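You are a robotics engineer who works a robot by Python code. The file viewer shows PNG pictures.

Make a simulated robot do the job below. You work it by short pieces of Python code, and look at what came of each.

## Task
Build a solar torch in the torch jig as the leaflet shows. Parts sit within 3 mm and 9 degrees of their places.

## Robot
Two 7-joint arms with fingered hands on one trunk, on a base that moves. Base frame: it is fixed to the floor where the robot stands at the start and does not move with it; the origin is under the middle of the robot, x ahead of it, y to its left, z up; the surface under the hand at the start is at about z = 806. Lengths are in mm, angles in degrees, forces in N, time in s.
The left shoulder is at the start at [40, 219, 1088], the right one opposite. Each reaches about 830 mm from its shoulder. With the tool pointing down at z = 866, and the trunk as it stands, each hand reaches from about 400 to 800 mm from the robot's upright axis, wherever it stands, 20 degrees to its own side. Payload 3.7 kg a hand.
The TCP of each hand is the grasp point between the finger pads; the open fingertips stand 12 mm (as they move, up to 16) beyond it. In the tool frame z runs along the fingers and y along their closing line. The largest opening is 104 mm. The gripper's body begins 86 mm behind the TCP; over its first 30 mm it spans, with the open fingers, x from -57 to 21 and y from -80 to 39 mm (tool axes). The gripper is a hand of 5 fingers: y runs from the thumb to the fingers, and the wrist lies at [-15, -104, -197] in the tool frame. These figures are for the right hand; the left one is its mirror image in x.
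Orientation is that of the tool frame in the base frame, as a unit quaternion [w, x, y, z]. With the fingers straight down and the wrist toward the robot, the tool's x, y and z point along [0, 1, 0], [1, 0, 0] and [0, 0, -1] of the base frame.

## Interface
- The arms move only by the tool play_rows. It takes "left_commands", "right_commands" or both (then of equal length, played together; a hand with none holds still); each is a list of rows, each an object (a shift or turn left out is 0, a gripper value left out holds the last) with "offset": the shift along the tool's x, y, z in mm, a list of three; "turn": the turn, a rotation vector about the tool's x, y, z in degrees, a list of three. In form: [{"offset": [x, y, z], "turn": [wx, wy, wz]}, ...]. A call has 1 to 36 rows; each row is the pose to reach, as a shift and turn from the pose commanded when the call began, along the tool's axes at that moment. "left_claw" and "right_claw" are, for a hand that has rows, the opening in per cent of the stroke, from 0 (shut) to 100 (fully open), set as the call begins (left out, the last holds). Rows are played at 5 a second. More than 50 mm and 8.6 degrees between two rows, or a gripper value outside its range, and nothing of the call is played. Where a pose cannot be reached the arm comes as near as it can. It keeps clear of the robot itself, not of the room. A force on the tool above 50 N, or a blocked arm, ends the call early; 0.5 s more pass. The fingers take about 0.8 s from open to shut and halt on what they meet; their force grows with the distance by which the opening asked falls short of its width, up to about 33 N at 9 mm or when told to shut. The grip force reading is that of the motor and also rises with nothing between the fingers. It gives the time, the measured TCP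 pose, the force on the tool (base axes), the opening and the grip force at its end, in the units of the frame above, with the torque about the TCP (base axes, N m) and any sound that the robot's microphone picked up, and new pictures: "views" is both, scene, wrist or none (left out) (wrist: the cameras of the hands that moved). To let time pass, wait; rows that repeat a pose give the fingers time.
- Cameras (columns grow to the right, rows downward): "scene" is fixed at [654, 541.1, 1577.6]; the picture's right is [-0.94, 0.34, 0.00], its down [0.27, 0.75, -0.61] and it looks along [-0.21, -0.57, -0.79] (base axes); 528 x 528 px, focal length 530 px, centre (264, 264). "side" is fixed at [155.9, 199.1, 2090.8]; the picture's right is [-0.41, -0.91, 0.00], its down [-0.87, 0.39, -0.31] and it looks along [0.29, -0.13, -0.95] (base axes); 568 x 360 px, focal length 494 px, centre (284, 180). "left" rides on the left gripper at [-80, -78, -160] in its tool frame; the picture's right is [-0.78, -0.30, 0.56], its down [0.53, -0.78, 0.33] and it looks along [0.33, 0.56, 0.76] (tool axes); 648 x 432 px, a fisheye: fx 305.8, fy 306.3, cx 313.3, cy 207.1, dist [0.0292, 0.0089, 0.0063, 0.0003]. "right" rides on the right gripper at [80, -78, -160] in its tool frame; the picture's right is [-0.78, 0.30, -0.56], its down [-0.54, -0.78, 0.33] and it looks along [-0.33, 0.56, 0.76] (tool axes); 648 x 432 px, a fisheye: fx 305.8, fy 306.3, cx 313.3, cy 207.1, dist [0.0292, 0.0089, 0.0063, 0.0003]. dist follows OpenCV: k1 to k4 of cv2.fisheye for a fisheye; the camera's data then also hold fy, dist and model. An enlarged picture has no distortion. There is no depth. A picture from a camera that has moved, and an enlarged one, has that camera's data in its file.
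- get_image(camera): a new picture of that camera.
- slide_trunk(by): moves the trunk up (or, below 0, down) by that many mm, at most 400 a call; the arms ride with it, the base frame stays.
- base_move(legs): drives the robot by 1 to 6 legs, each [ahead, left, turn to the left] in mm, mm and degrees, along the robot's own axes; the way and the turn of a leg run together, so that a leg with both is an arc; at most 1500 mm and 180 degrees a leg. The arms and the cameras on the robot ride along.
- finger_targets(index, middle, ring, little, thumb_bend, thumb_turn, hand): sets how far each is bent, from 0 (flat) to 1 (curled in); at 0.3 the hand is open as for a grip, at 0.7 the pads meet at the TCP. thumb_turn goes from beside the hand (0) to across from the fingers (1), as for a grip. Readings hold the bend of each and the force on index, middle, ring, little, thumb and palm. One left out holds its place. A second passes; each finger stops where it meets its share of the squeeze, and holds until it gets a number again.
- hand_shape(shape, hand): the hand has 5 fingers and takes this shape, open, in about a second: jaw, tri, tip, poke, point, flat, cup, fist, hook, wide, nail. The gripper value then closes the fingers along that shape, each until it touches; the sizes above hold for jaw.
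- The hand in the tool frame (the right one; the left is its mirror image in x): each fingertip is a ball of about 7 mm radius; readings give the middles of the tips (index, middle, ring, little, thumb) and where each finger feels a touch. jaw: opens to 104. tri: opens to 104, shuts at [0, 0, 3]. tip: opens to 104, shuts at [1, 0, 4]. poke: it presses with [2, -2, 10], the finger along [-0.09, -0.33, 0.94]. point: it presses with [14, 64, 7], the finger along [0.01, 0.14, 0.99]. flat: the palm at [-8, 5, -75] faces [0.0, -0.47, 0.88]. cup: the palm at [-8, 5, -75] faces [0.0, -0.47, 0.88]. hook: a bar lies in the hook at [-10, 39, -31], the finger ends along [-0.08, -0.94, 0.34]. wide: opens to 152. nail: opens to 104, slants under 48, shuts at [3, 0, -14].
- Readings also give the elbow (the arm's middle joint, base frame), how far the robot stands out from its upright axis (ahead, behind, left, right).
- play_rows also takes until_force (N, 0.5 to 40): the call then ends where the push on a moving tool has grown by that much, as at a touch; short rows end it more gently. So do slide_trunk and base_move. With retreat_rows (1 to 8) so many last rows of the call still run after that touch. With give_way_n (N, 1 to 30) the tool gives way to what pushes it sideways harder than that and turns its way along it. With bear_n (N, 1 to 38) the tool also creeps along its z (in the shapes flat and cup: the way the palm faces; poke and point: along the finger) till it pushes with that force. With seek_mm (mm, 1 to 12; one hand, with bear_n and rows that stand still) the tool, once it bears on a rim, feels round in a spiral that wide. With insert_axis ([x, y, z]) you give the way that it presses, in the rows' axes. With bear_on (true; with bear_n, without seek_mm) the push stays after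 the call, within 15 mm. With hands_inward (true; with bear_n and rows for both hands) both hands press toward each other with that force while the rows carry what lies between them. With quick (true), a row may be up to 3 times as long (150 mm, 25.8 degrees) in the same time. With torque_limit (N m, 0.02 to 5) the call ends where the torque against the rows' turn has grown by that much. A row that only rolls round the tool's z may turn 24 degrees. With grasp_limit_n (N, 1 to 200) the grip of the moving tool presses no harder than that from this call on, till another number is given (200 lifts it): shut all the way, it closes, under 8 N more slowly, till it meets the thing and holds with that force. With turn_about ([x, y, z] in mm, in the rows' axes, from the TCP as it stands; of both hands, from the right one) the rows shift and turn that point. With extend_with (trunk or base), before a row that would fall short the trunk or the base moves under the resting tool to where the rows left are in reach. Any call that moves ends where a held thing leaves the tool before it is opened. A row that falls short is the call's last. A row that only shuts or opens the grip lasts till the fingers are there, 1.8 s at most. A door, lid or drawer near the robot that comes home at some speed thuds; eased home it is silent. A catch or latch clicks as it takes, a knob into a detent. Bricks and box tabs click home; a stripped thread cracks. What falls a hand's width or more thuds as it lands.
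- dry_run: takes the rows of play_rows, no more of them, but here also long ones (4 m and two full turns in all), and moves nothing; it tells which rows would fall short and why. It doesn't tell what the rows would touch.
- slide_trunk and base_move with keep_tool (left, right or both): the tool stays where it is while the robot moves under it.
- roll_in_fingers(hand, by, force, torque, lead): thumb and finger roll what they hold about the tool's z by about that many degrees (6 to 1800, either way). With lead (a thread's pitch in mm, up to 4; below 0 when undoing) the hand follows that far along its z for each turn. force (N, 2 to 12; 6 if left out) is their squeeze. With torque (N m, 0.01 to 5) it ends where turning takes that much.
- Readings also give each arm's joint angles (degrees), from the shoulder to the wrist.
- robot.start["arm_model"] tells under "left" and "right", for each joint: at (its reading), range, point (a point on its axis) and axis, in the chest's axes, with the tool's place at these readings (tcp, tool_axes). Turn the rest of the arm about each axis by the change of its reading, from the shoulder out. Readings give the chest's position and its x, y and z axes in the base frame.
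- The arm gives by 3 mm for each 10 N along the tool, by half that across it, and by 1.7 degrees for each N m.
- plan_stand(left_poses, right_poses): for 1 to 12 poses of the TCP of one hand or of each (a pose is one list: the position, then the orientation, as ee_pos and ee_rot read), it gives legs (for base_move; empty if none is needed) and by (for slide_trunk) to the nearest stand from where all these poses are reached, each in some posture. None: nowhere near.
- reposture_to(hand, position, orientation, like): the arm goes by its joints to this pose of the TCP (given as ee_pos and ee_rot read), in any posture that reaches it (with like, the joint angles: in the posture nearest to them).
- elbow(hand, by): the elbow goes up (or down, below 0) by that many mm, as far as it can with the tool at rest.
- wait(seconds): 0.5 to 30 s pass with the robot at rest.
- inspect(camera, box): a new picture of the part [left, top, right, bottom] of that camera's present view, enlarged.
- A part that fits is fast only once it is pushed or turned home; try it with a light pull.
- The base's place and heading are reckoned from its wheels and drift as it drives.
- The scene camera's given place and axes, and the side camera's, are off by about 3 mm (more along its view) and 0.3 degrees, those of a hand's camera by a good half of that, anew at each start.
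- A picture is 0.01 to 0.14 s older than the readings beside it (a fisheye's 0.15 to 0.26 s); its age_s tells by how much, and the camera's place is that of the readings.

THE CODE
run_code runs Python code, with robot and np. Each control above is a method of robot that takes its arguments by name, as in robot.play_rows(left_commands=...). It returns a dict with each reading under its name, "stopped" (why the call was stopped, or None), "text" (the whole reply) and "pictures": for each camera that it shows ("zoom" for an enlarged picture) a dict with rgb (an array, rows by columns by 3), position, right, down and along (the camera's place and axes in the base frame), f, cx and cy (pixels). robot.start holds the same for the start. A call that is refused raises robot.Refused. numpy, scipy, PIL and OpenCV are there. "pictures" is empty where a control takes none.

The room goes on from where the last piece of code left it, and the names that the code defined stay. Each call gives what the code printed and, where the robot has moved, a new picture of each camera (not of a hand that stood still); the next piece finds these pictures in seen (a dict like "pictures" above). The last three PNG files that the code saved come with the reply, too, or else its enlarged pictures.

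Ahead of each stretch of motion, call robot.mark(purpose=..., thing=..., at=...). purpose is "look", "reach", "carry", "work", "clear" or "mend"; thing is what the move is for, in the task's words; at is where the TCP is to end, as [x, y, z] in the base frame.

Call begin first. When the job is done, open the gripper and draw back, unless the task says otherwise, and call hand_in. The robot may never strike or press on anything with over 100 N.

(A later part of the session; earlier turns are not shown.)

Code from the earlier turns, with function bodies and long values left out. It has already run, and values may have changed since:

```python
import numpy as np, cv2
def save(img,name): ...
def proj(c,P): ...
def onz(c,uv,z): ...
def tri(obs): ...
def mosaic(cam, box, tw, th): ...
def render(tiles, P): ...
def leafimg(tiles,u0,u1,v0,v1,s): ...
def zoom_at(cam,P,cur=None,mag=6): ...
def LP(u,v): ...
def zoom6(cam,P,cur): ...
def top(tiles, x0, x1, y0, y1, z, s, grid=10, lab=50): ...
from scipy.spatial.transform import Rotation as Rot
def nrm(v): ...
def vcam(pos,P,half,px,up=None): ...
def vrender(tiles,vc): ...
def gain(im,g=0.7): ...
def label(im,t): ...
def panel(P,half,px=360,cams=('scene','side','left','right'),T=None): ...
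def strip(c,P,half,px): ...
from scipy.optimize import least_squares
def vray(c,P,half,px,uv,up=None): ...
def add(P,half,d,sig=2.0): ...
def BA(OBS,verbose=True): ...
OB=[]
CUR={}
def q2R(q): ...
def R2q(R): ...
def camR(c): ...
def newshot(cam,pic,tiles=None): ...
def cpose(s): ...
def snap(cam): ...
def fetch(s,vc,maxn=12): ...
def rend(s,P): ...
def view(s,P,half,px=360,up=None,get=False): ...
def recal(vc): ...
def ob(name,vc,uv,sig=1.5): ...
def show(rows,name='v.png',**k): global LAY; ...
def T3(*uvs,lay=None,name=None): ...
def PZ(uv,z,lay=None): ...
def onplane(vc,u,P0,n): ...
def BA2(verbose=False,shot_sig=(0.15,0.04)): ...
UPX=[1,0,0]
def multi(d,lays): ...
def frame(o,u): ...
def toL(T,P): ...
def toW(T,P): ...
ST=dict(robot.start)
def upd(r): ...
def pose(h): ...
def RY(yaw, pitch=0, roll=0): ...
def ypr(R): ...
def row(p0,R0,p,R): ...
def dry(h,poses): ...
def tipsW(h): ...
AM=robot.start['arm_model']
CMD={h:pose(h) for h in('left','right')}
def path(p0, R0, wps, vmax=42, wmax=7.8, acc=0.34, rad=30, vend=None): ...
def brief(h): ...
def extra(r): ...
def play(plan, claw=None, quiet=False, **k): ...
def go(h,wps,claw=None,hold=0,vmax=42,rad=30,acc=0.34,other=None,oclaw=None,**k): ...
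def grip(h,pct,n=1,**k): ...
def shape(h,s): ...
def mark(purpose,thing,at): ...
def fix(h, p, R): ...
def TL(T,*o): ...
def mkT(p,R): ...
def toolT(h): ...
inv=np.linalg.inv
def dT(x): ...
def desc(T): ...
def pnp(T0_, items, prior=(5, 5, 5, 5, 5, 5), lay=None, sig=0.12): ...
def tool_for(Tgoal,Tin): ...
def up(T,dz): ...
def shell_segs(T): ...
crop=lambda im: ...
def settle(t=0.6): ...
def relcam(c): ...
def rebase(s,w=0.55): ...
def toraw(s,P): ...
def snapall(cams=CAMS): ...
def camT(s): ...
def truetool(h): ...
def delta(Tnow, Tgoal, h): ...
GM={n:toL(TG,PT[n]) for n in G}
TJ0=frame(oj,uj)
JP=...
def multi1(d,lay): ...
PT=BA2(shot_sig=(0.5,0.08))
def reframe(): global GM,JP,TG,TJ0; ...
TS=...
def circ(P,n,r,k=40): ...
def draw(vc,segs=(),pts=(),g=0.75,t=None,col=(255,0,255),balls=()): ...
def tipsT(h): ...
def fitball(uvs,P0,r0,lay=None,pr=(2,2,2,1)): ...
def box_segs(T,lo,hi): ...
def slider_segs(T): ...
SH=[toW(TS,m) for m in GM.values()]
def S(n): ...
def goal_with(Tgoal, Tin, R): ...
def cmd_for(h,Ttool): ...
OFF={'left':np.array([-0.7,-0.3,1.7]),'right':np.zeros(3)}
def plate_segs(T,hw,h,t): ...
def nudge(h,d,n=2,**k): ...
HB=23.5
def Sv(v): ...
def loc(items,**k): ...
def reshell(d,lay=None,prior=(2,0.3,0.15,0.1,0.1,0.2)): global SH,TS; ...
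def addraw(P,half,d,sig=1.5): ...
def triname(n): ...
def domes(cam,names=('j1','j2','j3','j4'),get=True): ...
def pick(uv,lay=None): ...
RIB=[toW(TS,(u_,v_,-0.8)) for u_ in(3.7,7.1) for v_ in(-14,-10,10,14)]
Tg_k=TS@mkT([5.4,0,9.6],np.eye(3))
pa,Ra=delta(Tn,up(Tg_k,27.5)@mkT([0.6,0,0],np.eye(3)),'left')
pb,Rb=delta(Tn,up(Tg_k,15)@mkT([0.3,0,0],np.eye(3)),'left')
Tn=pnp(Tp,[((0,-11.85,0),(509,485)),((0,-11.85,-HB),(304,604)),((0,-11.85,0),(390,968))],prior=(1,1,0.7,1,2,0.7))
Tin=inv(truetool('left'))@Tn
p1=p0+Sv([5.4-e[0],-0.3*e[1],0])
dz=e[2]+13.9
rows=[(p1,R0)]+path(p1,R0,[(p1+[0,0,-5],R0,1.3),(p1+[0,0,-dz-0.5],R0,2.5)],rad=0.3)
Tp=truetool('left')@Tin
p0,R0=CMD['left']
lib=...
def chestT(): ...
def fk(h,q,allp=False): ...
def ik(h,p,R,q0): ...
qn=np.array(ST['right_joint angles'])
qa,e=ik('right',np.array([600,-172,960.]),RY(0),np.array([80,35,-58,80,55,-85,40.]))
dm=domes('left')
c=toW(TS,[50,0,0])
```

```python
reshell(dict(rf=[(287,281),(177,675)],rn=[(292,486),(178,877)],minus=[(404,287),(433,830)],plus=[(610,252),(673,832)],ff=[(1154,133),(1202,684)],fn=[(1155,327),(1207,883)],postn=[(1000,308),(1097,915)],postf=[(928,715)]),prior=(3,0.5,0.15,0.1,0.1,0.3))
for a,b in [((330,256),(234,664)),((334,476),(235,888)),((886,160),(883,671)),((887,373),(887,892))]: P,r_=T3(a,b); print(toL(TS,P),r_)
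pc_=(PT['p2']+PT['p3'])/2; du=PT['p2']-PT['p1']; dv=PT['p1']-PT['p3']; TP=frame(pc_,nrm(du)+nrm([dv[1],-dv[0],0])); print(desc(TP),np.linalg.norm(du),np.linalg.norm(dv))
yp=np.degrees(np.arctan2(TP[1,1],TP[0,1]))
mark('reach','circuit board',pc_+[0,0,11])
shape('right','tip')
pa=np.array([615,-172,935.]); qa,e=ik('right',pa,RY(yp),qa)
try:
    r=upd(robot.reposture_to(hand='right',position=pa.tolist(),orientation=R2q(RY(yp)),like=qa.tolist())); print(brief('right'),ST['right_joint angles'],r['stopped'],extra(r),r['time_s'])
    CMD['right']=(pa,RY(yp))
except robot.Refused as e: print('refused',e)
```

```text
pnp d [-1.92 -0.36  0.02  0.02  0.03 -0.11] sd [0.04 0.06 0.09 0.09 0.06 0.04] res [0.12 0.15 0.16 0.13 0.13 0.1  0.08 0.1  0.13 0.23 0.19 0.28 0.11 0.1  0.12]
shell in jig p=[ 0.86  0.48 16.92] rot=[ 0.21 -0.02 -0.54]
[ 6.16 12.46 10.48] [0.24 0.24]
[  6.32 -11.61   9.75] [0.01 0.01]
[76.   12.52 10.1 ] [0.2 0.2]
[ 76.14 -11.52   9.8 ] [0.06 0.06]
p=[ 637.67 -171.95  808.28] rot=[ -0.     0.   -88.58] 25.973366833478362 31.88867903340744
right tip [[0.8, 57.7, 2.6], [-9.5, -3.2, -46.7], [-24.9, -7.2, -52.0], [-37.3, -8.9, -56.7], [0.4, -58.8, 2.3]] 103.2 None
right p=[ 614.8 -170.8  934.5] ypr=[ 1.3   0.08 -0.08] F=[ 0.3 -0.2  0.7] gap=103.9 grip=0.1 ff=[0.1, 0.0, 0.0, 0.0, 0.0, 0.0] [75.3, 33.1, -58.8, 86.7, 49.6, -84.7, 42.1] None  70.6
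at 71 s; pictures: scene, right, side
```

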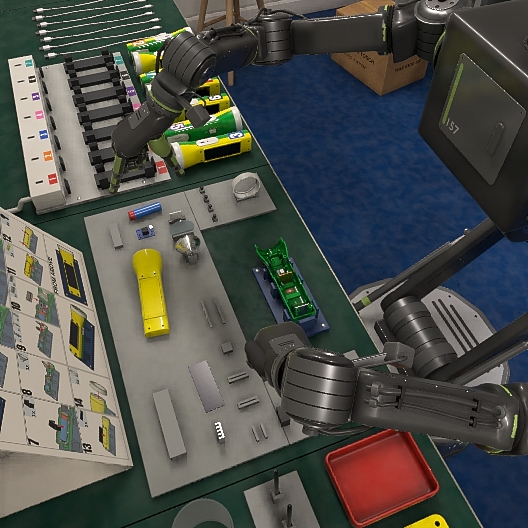

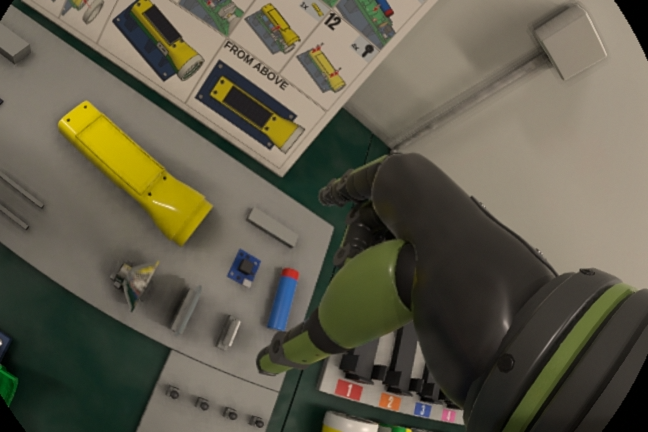

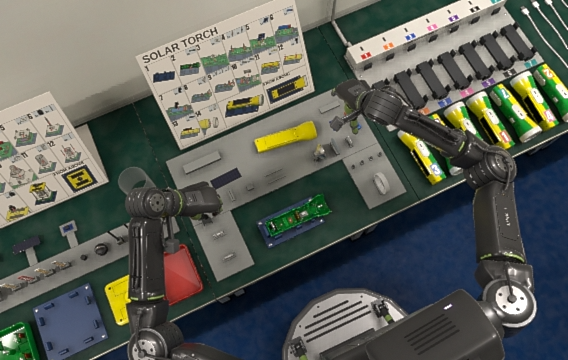

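```python
snapall(); R1s=CUR['right']
c=pc_+[0,0,4]
layPC=show([[view('right',c,22,460,UPX,get=True),view('scene',c,22,460,UPX,get=True),view('side',c,22,460,UPX,get=True)],
 [view('right',[630,-219,816],42,460,UPX,get=True),view('scene',[630,-219,816],42,460,UPX,get=True),view('side',[630,-219,816],42,460,UPX,get=True)],
 [view('right',[502,-202,820],55,(460,200),UPX,get=True),view('scene',[502,-202,820],55,(460,200),UPX,get=True),view('side',[502,-202,820],55,(460,200),UPX,get=True)]],'v.png',g=0.7,pts=[PT[k] for k in('p1','p2','p3','r1','r2')])
layLM=show([[view('right',[568,-183,822],22,460,UPX,get=True),view('scene',[568,-183,822],22,460,UPX,get=True),view('side',[568,-183,822],22,460,UPX,get=True)],
 [view('right',[567,-139,832],33,460,UPX,get=True),view('scene',[567,-139,832],33,460,UPX,get=True),view('side',[567,-139,832],33,460,UPX,get=True)],
 [view('right',[566,-88,832],33,460,UPX,get=True),view('scene',[566,-88,832],33,460,UPX,get=True),view('side',[566,-88,832],33,460,UPX,get=True)]],'v2.png',g=0.7)
```

```text
at 71 s; pictures: v.png, v2.png
```

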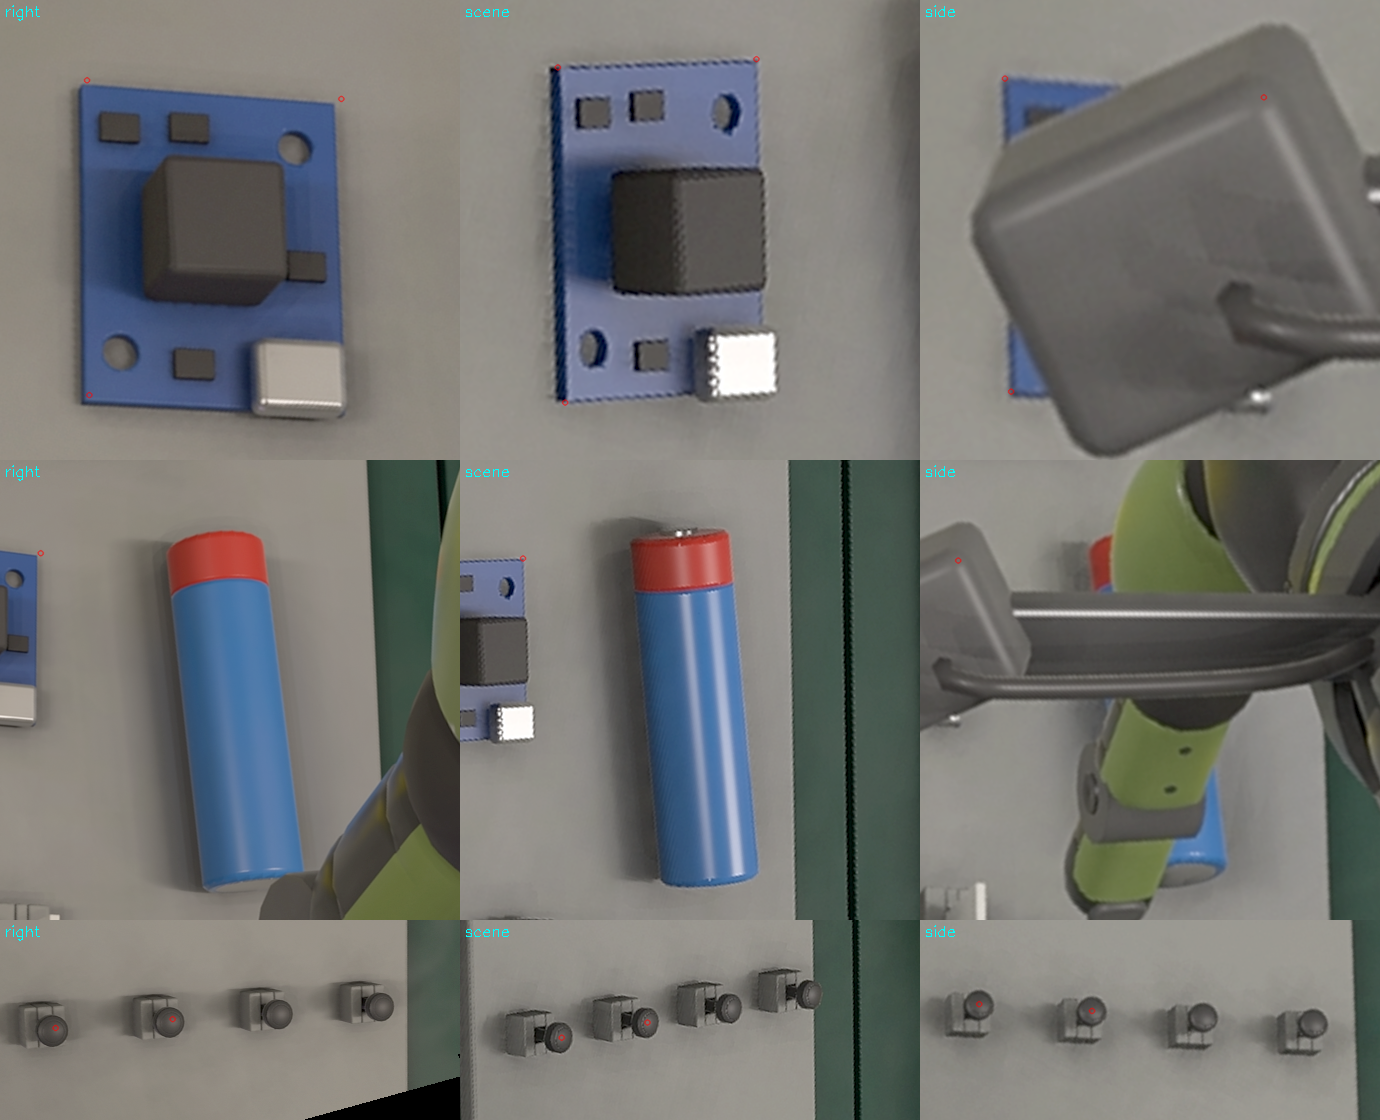

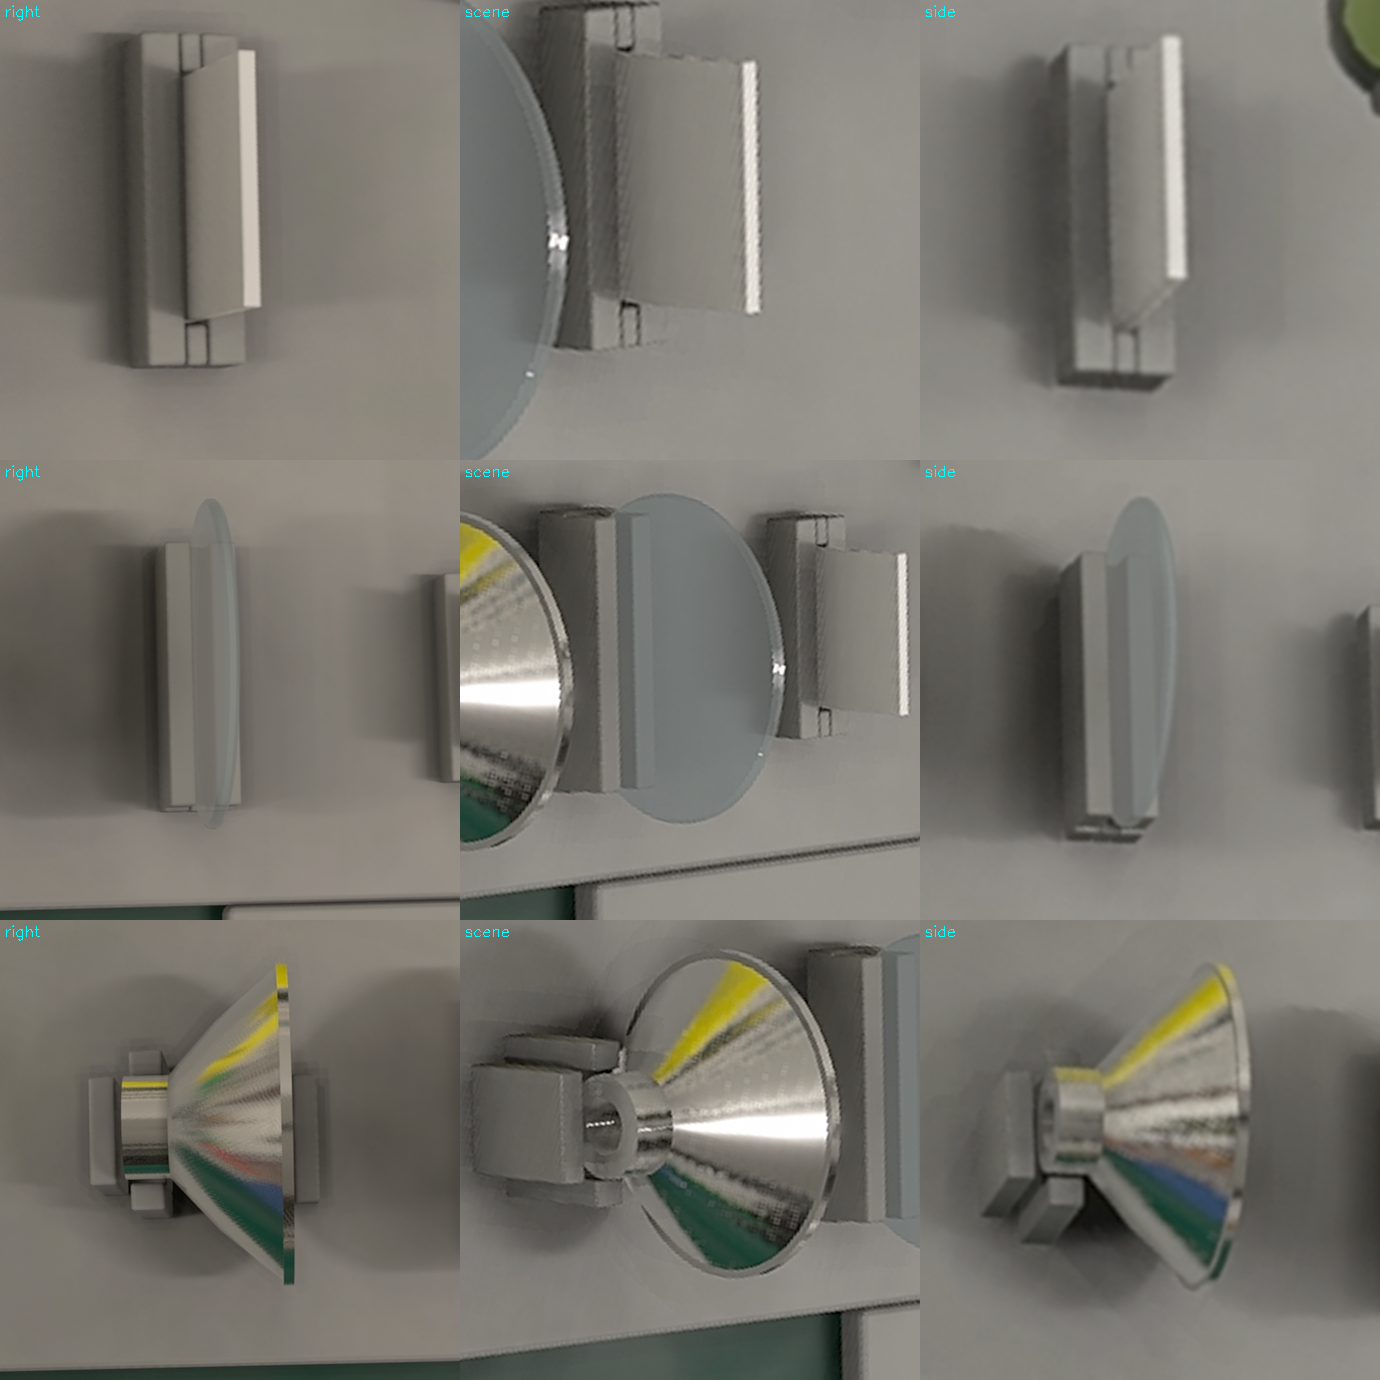

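```python
OB[:]=[o for o in OB if o[0] not in('r1','r2')]
multi1(dict(p1=[(83,85),(559,65)],p2=[(335,103),(757,59)],p3=[(85,400),(566,402)],ph1=[(295,147),(725,112)],ph2=[(120,352),(593,348)],pc1=[(168,158),(676,172)],pc2=[(282,165),(764,168)],pc3=[(285,275),(766,289)],pc4=[(171,269),(681,293)],
 r1=[(52,1030),(560,1037),(979,1005)],r2=[(170,1022),(646,1022),(1091,1010)],r3=[(278,1014),(728,1009),(1202,1017)],r4=[(379,1006),(809,995),(1312,1024)]),layPC)
multi1(dict(l1=[(246,51),(749,62),(1171,36)],l2=[(252,306),(752,313),(1177,276)],lh1=[(141,34),(585,12),(1069,46)],lh2=[(148,365),(594,350),(1076,374)],eh1=[(166,544),(594,518),(1081,552)],eh2=[(170,806),(602,793),(1086,817)]),layLM)
for P,(vc,u) in domes('side',get=True)+domes('scene'):
    n=[k for k in('j1','j2','j3','j4') if PT[k] is P][0]; ob(n,vc,u,1.0)
TSJ=inv(TJ0)@TS
PT=BA2(shot_sig=(0.5,0.08)); reframe(); TS=TJ0@TSJ; SH=[toW(TS,m) for m in GM.values()]; print(desc(TJ0))
pc_=(PT['p2']+PT['p3'])/2; du=PT['p2']-PT['p1']; dv=PT['p1']-PT['p3']; TP=frame(pc_,nrm(du)+nrm([dv[1],-dv[0],0])); print(desc(TP))
PM={k:toL(TP,PT[k]) for k in 'p1 p2 p3 ph1 ph2 pc1 pc2 pc3 pc4'.split()}; print(PM)
for k in 'r1 r2 r3 r4 l1 l2 lh1 lh2 eh1 eh2'.split(): print(k,PT[k],end='; ')
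lib=r'''
def curvefit(model,x0,groups,prior,lay=None,sig=0.12):
    # model(x)-> list of 3D polylines; groups: list (per polyline) of picked pixels lying on it
    O=[[(recal(pick(u,lay)[0]),pick(u,lay)[1]) for u in g] for g in groups]
    def e(x):
        out=[]
        for C,g in zip(model(x),O):
            C=np.asarray(C,float)
            for vc,u in g:
                q=proj(vc,C); a,b=q[:-1],q[1:]; d=b-a; t=np.clip(((u-a)*d).sum(1)/np.maximum((d*d).sum(1),1e-12),0,1); w=u-a-d*t[:,None]; n=np.linalg.norm(w,axis=1); i=n.argmin()
                out.append(np.sign(d[i,0]*w[i,1]-d[i,1]*w[i,0])*n[i]*np.linalg.norm(C[i]-vc['position'])/vc['f'])
        return np.array(out)
    x0=np.array(x0,float); s=least_squares(lambda x:np.r_[e(x)/sig,(x-x0)/np.array(prior,float)],x0,loss='soft_l1',f_scale=2,diff_step=None)
    print('fit',s.x,'sd',np.sqrt(np.diag(np.linalg.pinv(s.jac.T@s.jac))),'res',e(s.x)); return s.x
def axisT(x): return mkT(x[:3],Rot.from_euler('ZY',[x[3],x[4]],degrees=True).as_matrix())   # x axis = part axis; x[3] yaw, x[4] nose down
def ring(T,u,r,k=90):
    t=np.linspace(0,2*np.pi,k); return toW(T,np.stack([np.full(k,u),r*np.cos(t),r*np.sin(t)],1))
def cyl_side(T,u0,u1,r,cam,sgn):
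    a=T[:3,0]; n=nrm(np.cross(a,T[:3,3]-cpose(CUR[cam] if isinstance(cam,str) else cam)[0]))*sgn*r; return np.array([T[:3,3]+a*u0+n,T[:3,3]+a*u1+n])
'''
open('lib8.py','w').write(lib); exec(lib)
print()
xl=curvefit(lambda x:[ring(axisT(x),0.75,x[5]),ring(axisT(x),-0.75,x[5]),ring(axisT(x),0,x[5])],[567,-139,832,-88.7,0,24],
 [[(784,668),(775,600),(745,537),(772,738),(735,800),(238,640),(232,555),(231,770),(1178,640),(1171,540),(1162,770)],[(617,512),(622,793),(192,545),(195,800),(1109,555),(1112,805)],[(665,493),(683,823),(211,498),(213,829),(1141,497),(1133,827)]],[5,5,5,3,3,2],lay=layLM)
xr=curvefit(lambda x:[ring(axisT(x),0,x[5]),ring(axisT(x),-1.5,x[5]),ring(axisT(x),-0.75,x[5]),ring(axisT(x),-x[6],x[7]),ring(axisT(x),-x[8],x[7])],[566,-99,832,-88.7,0,23,24,7,17.5],
 [[(840,1120),(825,1030),(785,970),(820,1210),(780,1262),(288,1000),(292,1120),(294,1260),(1251,1110),(1243,1010),(1242,1225)],[(622,1050),(655,985),(637,1200),(680,1255),(277,1000),(281,1120),(283,1260)],[(725,949),(738,1278),(282,964),(289,1284),(1219,963)],
 [(122,1080),(121,1125),(123,1175),(637,1125),(632,1095),(583,1125),(590,1165),(1037,1120),(1060,1120)],[(167,1080),(168,1175),(673,1125),(668,1095),(668,1155),(1104,1120)]],[5,5,5,3,3,2,4,2,4],lay=layLM)
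xb=curvefit(lambda x:[cyl_side(axisT(x),-32,32,x[5],'right',-1),cyl_side(axisT(x),-32,32,x[5],'right',1),cyl_side(axisT(x),-32,32,x[5],'scene',-1),cyl_side(axisT(x),-32,32,x[5],'scene',1),ring(axisT(x),x[6],x[5]-0.6),ring(axisT(x),-x[6],x[5]-0.6)],[630,-219,816,6,0,9.2,32],
 [[(169,560),(185,720),(201,870)],[(265,555),(284,710),(302,865)],[(632,555),(646,710),(660,870)],[(731,550),(744,700),(758,865)],[(215,531),(680,538)],[(710,887),(250,878),(235,892)]],[5,5,5,3,0.2,1,2],lay=layPC)
save(np.zeros((8,8,3)),'v.png')
```

```text
side domes [('j1', [0.06, 0.12]), ('j3', [0.02, 0.25]), ('j4', [0.05, 0.37])]
scene domes [('j2', [-0.09, -0.02]), ('j3', [-0.33, 0.02])]
cal [[-1.29, -1.27, 3.88, 0.32, 0.13, -0.2], [-1.89, -1.05, 0.61, -0.03, -0.09, 0.11], [-1.12, -0.03, -1.41, 0.01, -0.14, -0.11], [0.36, -0.72, 5.17, 0.04, 0.07, 0.09]] 
sd hand [0.85 0.77 1.14 0.08 0.07 0.07 0.86 0.83 1.17 0.08 0.08 0.08] rms 0.14 max 0.72 ('g_pinn', 0) shot dev max [0.47 0.65 0.56 0.13 0.04 0.11]
p=[430.61 118.41 825.91] rot=[ -0.     0.   -88.63]
p=[ 637.45 -171.69  808.44] rot=[ -0.     0.   -88.72]
{'p1': array([-12.82,  15.91,  -0.27]), 'p2': array([12.95, 16.02, -0.12]), 'p3': array([-12.95, -16.02,   0.12]), 'ph1': array([ 8.57, 11.04, -0.04]), 'ph2': array([ -9.38, -11.04,   0.16]), 'pc1': array([-6.69,  5.63,  9.17]), 'pc2': array([4.4 , 5.67, 9.54]), 'pc3': array([ 4.08, -5.69, 10.11]), 'pc4': array([-6.86, -5.72,  9.91])}
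r1 [ 502.14 -159.08  820.42]; r2 [ 502.87 -186.91  820.53]; r3 [ 503.37 -214.74  820.17]; r4 [ 504.02 -242.69  820.  ]; l1 [ 584.36 -182.06  830.94]; l2 [ 560.49 -182.66  830.83]; lh1 [ 588.48 -177.11  813.39]; lh2 [ 555.81 -177.96  813.45]; eh1 [ 591.08 -131.85  819.12]; eh2 [ 551.22 -132.61  819.67]; 
fit [ 571.44 -136.9   830.61  -88.92   -2.6    23.65] sd [0.06 0.08 0.16 0.19 0.22 0.06] res [ 0.09 -0.06 -0.06  0.43  0.41 -0.07  0.08  0.3  -0.29 -0.2  -0.05  0.19  0.3  -0.33 -0.4   0.01  0.67  0.01 -0.14 -0.08 -0.24 -0.03 -0.38]
fit [570.57 -96.76 830.76 -88.83   0.94  23.71  23.68   7.16  17.27] sd [0.07 0.07 0.11 0.15 0.21 0.07 0.07 0.11 0.09] res [ 0.33 -0.32 -0.55  0.82  0.52  0.14  0.12 -0.03 -0.18  0.1  -0.84 -0.08  0.44 -0.29  0.02  0.12  0.07 -0.03 -0.01 -0.19 -0.11 -0.24  0.05 -0.02 -0.01  0.26
  0.33 -0.13  1.22  0.07 -0.06 -0.04 -0.04  0.26  0.12 -0.13 -0.06 -0.06]
fit [ 624.92 -220.26  816.14    6.4     0.62   -9.     32.5 ] sd [0.15 0.13 0.19 0.21 0.27 0.04 0.15] res [ 0.09  0.02  0.14 -0.01  0.13  0.09 -0.11 -0.05 -0.06 -0.06 -0.06 -0.1  -0.5  -0.4  -0.27 -1.98  0.06]
at 71 s; pictures: v.png
```

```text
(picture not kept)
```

```python
OFF['right']=truetool('right')[:3,3]-CMD['right'][0]; print(OFF['right'])
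PINR=np.array([0.6,0.0,4.3]); Rg=RY(1.28)
pg=toW(TP,[-2.3,0,8.6])-Rg@PINR
r=go('right',[(pg+[0,0,35]-OFF['right'],Rg,30),(pg-OFF['right'],Rg,8)],claw=26,rad=20,hold=2)
snapall(['right','scene']); tp=tipsT('right'); print(ST['right_fingertips'])
c=pc_+[0,0,6]
lay=show([[view('right',c,28,700,UPX,get=True),view('scene',c,28,700,UPX,get=True)]],'v.png',g=0.65,pts=[PT[k] for k in PM],balls=[(tp[0],7),(tp[4],8)])
```

```text
[-0.13  0.51  0.08]
right p=[ 638.3 -172.2  820.8] ypr=[ 1.3   0.08 -0.08] F=[ 0.7 -0.4 -0.6] gap=24.0 grip=0.1 ff=[0.0, 0.1, 0.0, 0.1, 0.0, 0.0] err [ 0.76 -1.7  -0.47]
  t 73.0 stopped: None | left_mean force: [-0.06, 0.03, -0.1] | right_mean force: [0.27, -0.15, -0.35] | right joints allow a turn about the tool's z of: [90.0, -80.0]
[[-0.1, 19.9, 3.3], [-8.7, -4.1, -46.6], [-25.0, -7.8, -56.2], [-37.0, -8.4, -61.6], [-0.2, -22.0, 3.4]]
at 73 s; pictures: scene, right, side, v.png
```

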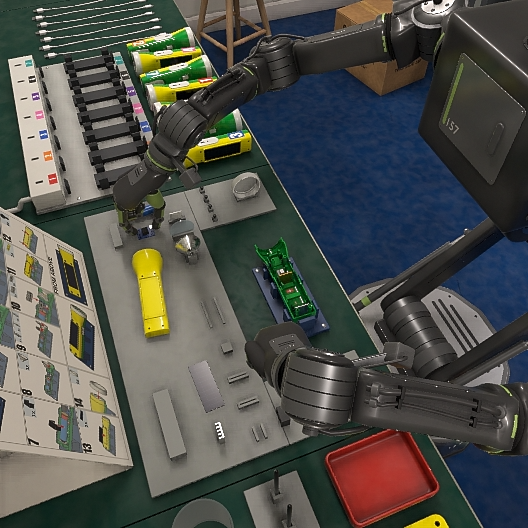

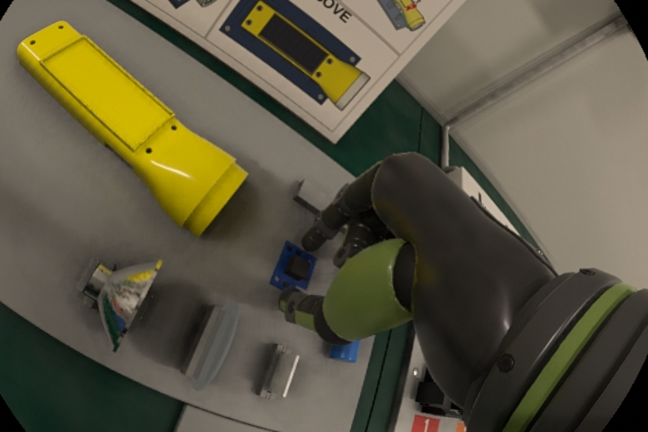

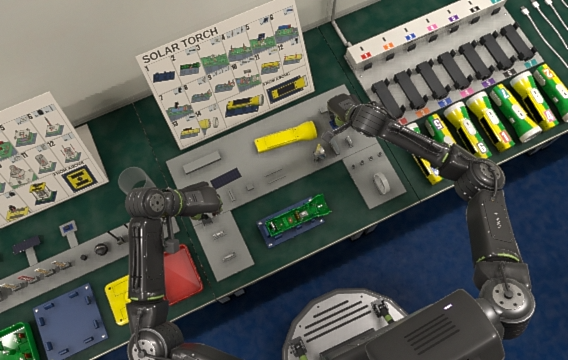

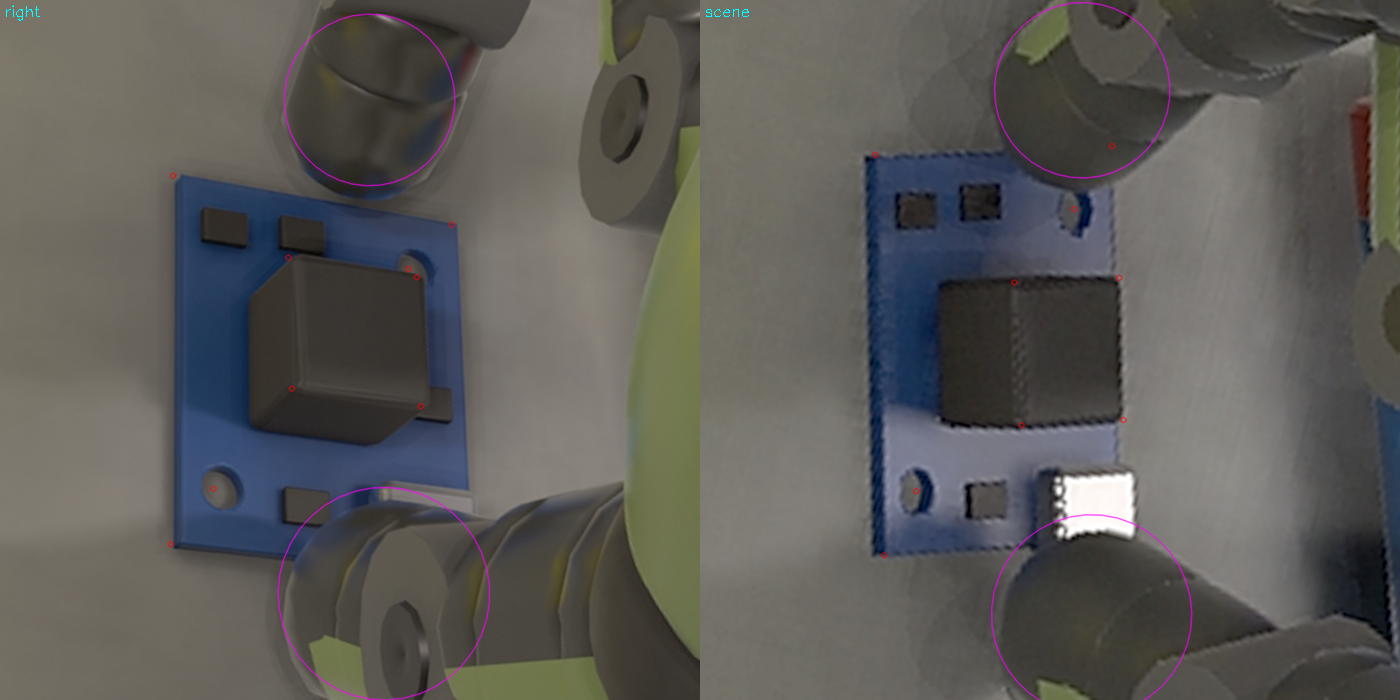

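```python
loc([(PT['p1'],(181,175)),(PT['p2'],(457,224)),(PT['p3'],(179,544)),(PT['ph2'],(220,487))])
Tt=truetool('right'); print('pinch',toL(TP,toW(Tt,PINR)))
Pi,_=T3((368,112),(1085,101)); Pt,_=T3((391,603),(1100,630)); print(toL(TP,Pi),toL(TP,Pt),toL(Tt,Pi),toL(Tt,Pt))
e=toL(TP,toW(Tt,PINR+[0,-1.1,0])); d=np.array([-2.3,0,8.3])-e; print(d)
nudge('right',TP[:3,:3]@d)
r=grip('right',0,n=2,grasp_limit_n=7); print(ST['right_fingertips'])
snapall(['right']); tp=tipsT('right')
lay=show([[view('right',c,28,700,UPX,get=True)]],'v.png',g=0.65,pts=[PT[k] for k in PM],balls=[(tp[0],7),(tp[4],8)])
```

```text
loc right [-0.44 -0.17 -0.23  0.   -0.02  0.01] res [0.08 0.09 0.11 0.08]
OFF right [ 0.62 -0.99  0.2 ]
pinch [-0.79  0.71  8.72]
[-0.01 19.69 10.01] [ -0.03 -22.38  11.2 ] [-0.2  18.98  2.99] [ -0.13 -23.09   1.85]
[-1.52  0.39 -0.42]
right p=[ 638.4 -170.1  821.6] ypr=[ 1.3   0.08 -0.08] F=[-0.3  0.4 -0.4] gap=24.0 grip=0.0 ff=[0.0, 0.0, 0.1, 0.1, 0.1, 0.1] err [ 0.5  -1.13  0.76]
  t 73.7 stopped: None | right joints allow a turn about the tool's z of: [90.0, -80.0]
right p=[ 638.4 -170.   821.6] ypr=[ 1.3   0.08 -0.08] F=[-0.3  0.   0.6] gap=8.9 grip=7.0 ff=[8.0, 0.0, 0.0, 0.0, 7.1, 0.0] err [ 0.5  -1.03  0.76]
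  t 75.4 stopped: None | left_mean force: [-0.08, 0.01, 0.02] | right_mean force: [0.03, -0.05, 0.18] | right_touch: [[0.9, 7.4, 4.7], -, -, -, [-6.6, -15.1, 10.6]] | right joints allow a turn about the tool's z of: [90.0, -80.0]
[[0.5, 10.7, 3.7], [-7.1, -3.9, -54.5], [-25.6, -7.2, -62.3], [-35.9, -7.3, -67.5], [-0.9, -14.6, 3.3]]
at 75 s; pictures: scene, right, side, v.png
```

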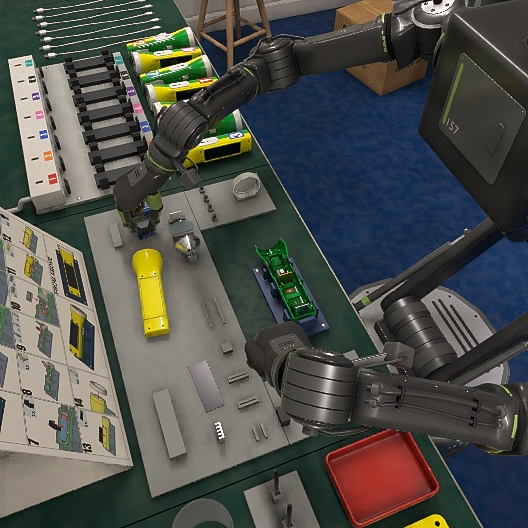

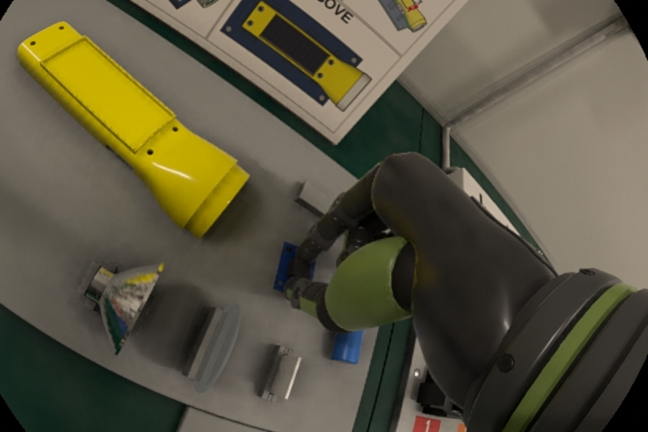

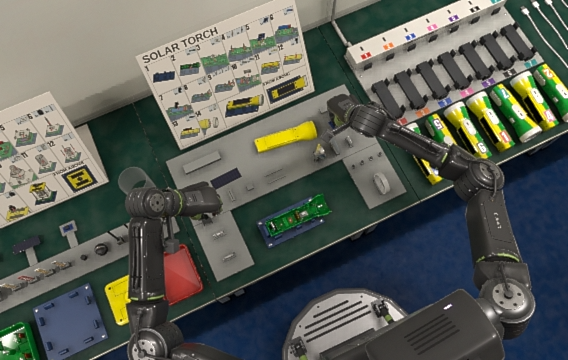

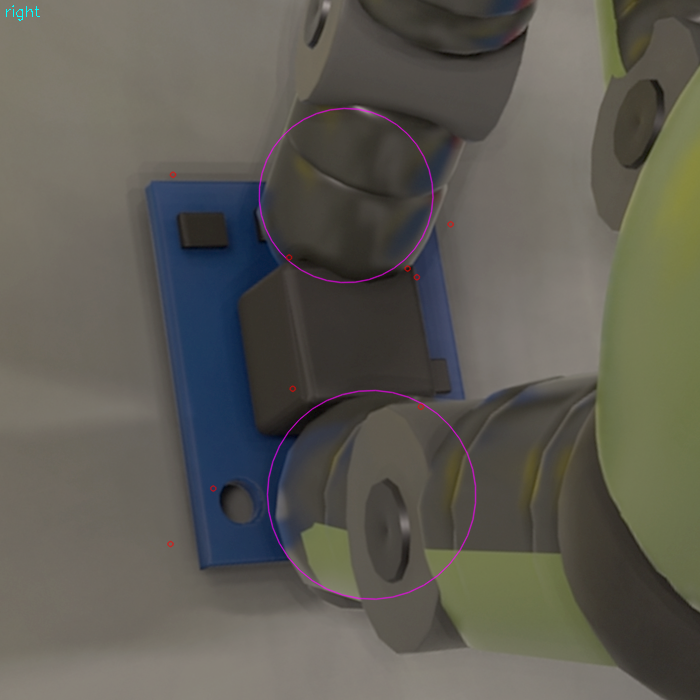

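```python
snapall(['scene']); 
lay=show([[view('right',c,28,700,UPX),view('scene',c,28,700,UPX,get=True)]],'v.png',g=0.6,pts=[PT[k] for k in PM])
```

```text
at 75 s; pictures: v.png
```

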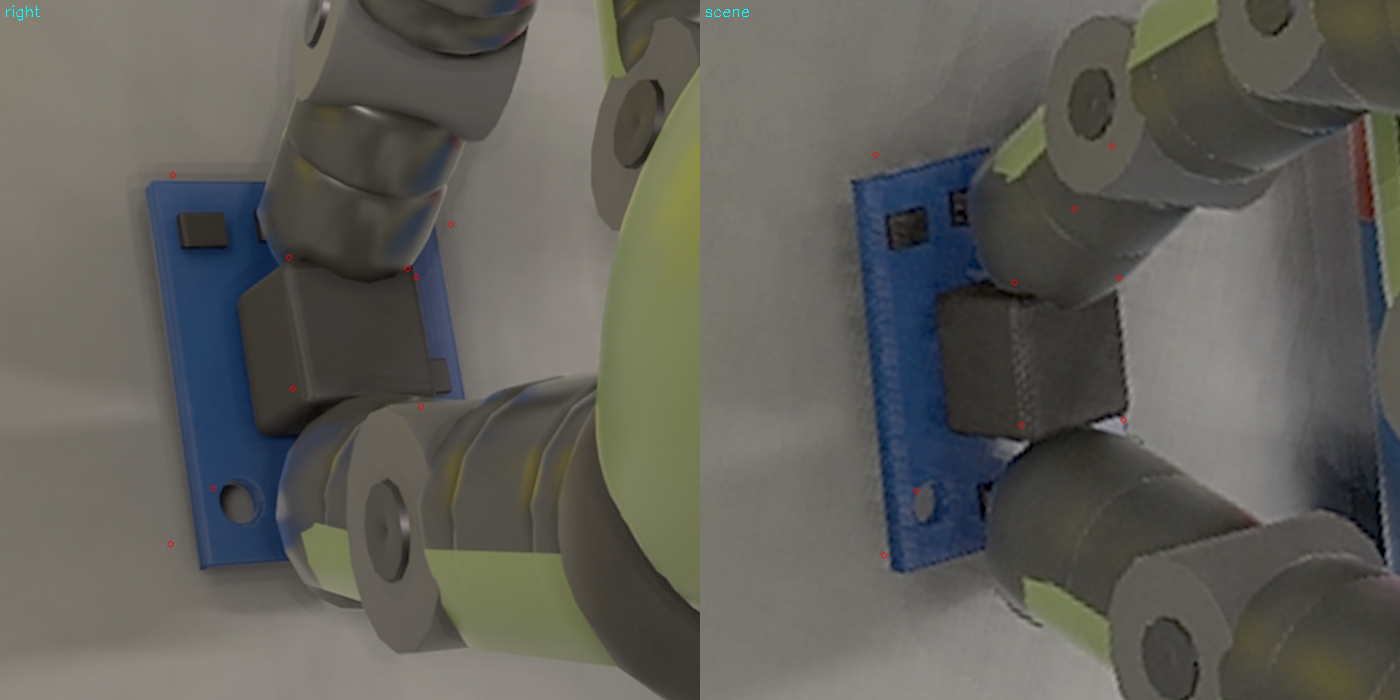

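```python
PMm=dict(p1=(-12.9,15.95,0),p2=(12.9,15.95,0),p3=(-12.9,-15.95,0),p4=(12.9,-15.95,0),ph1=(8.6,11.04,0),ph2=(-9.4,-11.04,0),pc1=(-6.75,5.65,9.7),pc2=(4.3,5.65,9.7),pc3=(4.3,-5.65,9.7),pc4=(-6.75,-5.65,9.7))
Tn=pnp(TP,[(PMm['p1'],(153,182)),(PMm['p3'],(206,566)),(PMm['ph2'],(241,501)),(PMm['pc4'],(311,400)),(PMm['p1'],(864,178)),(PMm['p3'],(905,570)),(PMm['ph2'],(929,502)),(PMm['pc4'],(1028,437)),(PMm['pc3'],(1128,413))],prior=(3,3,1.5,6,6,12))
Tin=inv(truetool('right'))@Tn
Tg_p=TS@mkT([92.1,0,-2.2],np.eye(3))
p1,R1=tool_for(up(Tg_p,20),Tin); p1=p1-OFF['right']; print(p1,ypr(R1))
p0,R0=CMD['right']
print(dry('right',[(p0+[0,0,70],R0),(p1+[0,0,30],R1),(p1,R1),(p1-[0,0,20],R1)]))
```

```text
pnp d [0.26 0.51 0.1  2.9  0.23 9.26] sd [0.13 0.11 0.25 0.59 1.16 0.44] res [0.13 0.26 0.51 0.41 0.09 0.07 0.21 0.29 0.41]
[433.43  27.63 873.06] [-8.42  2.76 -0.52]
every row is in reach
right fingertips at the last pose, as now bent (base frame): [[444.0, 28.0, 848.0], [430.0, 21.0, 907.0], [424.0, 5.0, 915.0], [423.0, -6.0, 920.0], [419.0, 30.0, 850.0]]
at 75 s; pictures: scene, side
```

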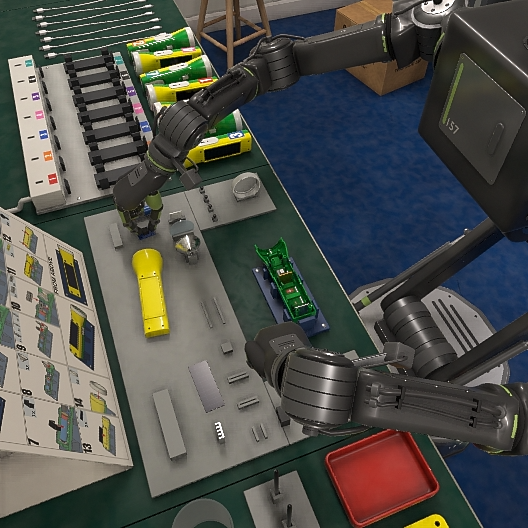

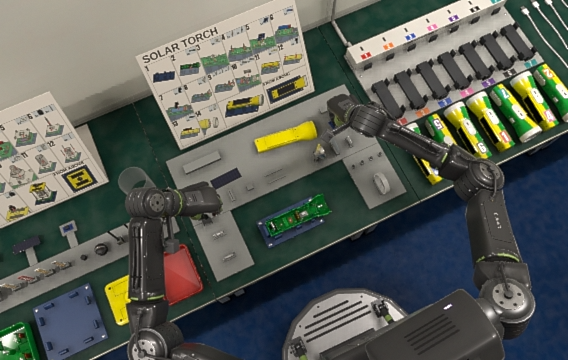

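```python
mark('carry','circuit board',p1-[0,0,20])
r=go('right',[(p0+[0,0,85],R0,20),(p1+[0,0,38],R1),(p1,R1,12)],rad=[22,25],hold=2)
snapall(); dm=domes('right')+domes('left'); loc(dm); Tp=truetool('right')@Tin
c=toW(TS,[92,0,10])
lay=show([[view('right',c,30,700,UPX,get=True),view('left',c,30,700,UPX,get=True)],[view('scene',c,30,(700,600),UPX,get=True),view('side',c,30,(700,600),UPX,get=True)]],'v.png',g=0.6,pts=SH+[toW(Tp,m) for m in PMm.values()])
```

```text
right p=[433.8  27.8 872.9] ypr=[-8.13  2.54 -0.83] F=[-0.5 -0.4  0. ] gap=7.6 grip=6.8 ff=[7.0, 0.0, 0.0, 0.0, 6.7, 0.1] err [ 0.37  0.17 -0.16]
  t 79.0 stopped: None | left_mean force: [-0.18, 0.32, -0.36] | right_mean force: [0.34, 0.65, -0.06] | right_touch: [[-0.3, 7.6, 5.5], -, -, -, [-5.3, -15.4, 11.8]] | right joints allow a turn about the tool's z of: [90.0, -240.0]
right domes [('j1', [-0.13, 0.92]), ('j3', [0.04, 1.17]), ('j4', [0.46, 0.88])]
left domes [('j1', [0.04, -1.5]), ('j2', [0.15, -1.34]), ('j3', [-0.22, -0.76])]
loc right [-0.13 -0.54  0.95  0.02  0.02  0.11] res [0.05 0.06 0.04]
loc left [ 0.75 -0.48  0.84  0.07  0.07 -0.04] res [0.29 0.03 0.29]
OFF left [-0.52  0.85 -1.21]
OFF right [ 1.02  0.39 -0.04]
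at 79 s; pictures: scene, right, side, v.png
```

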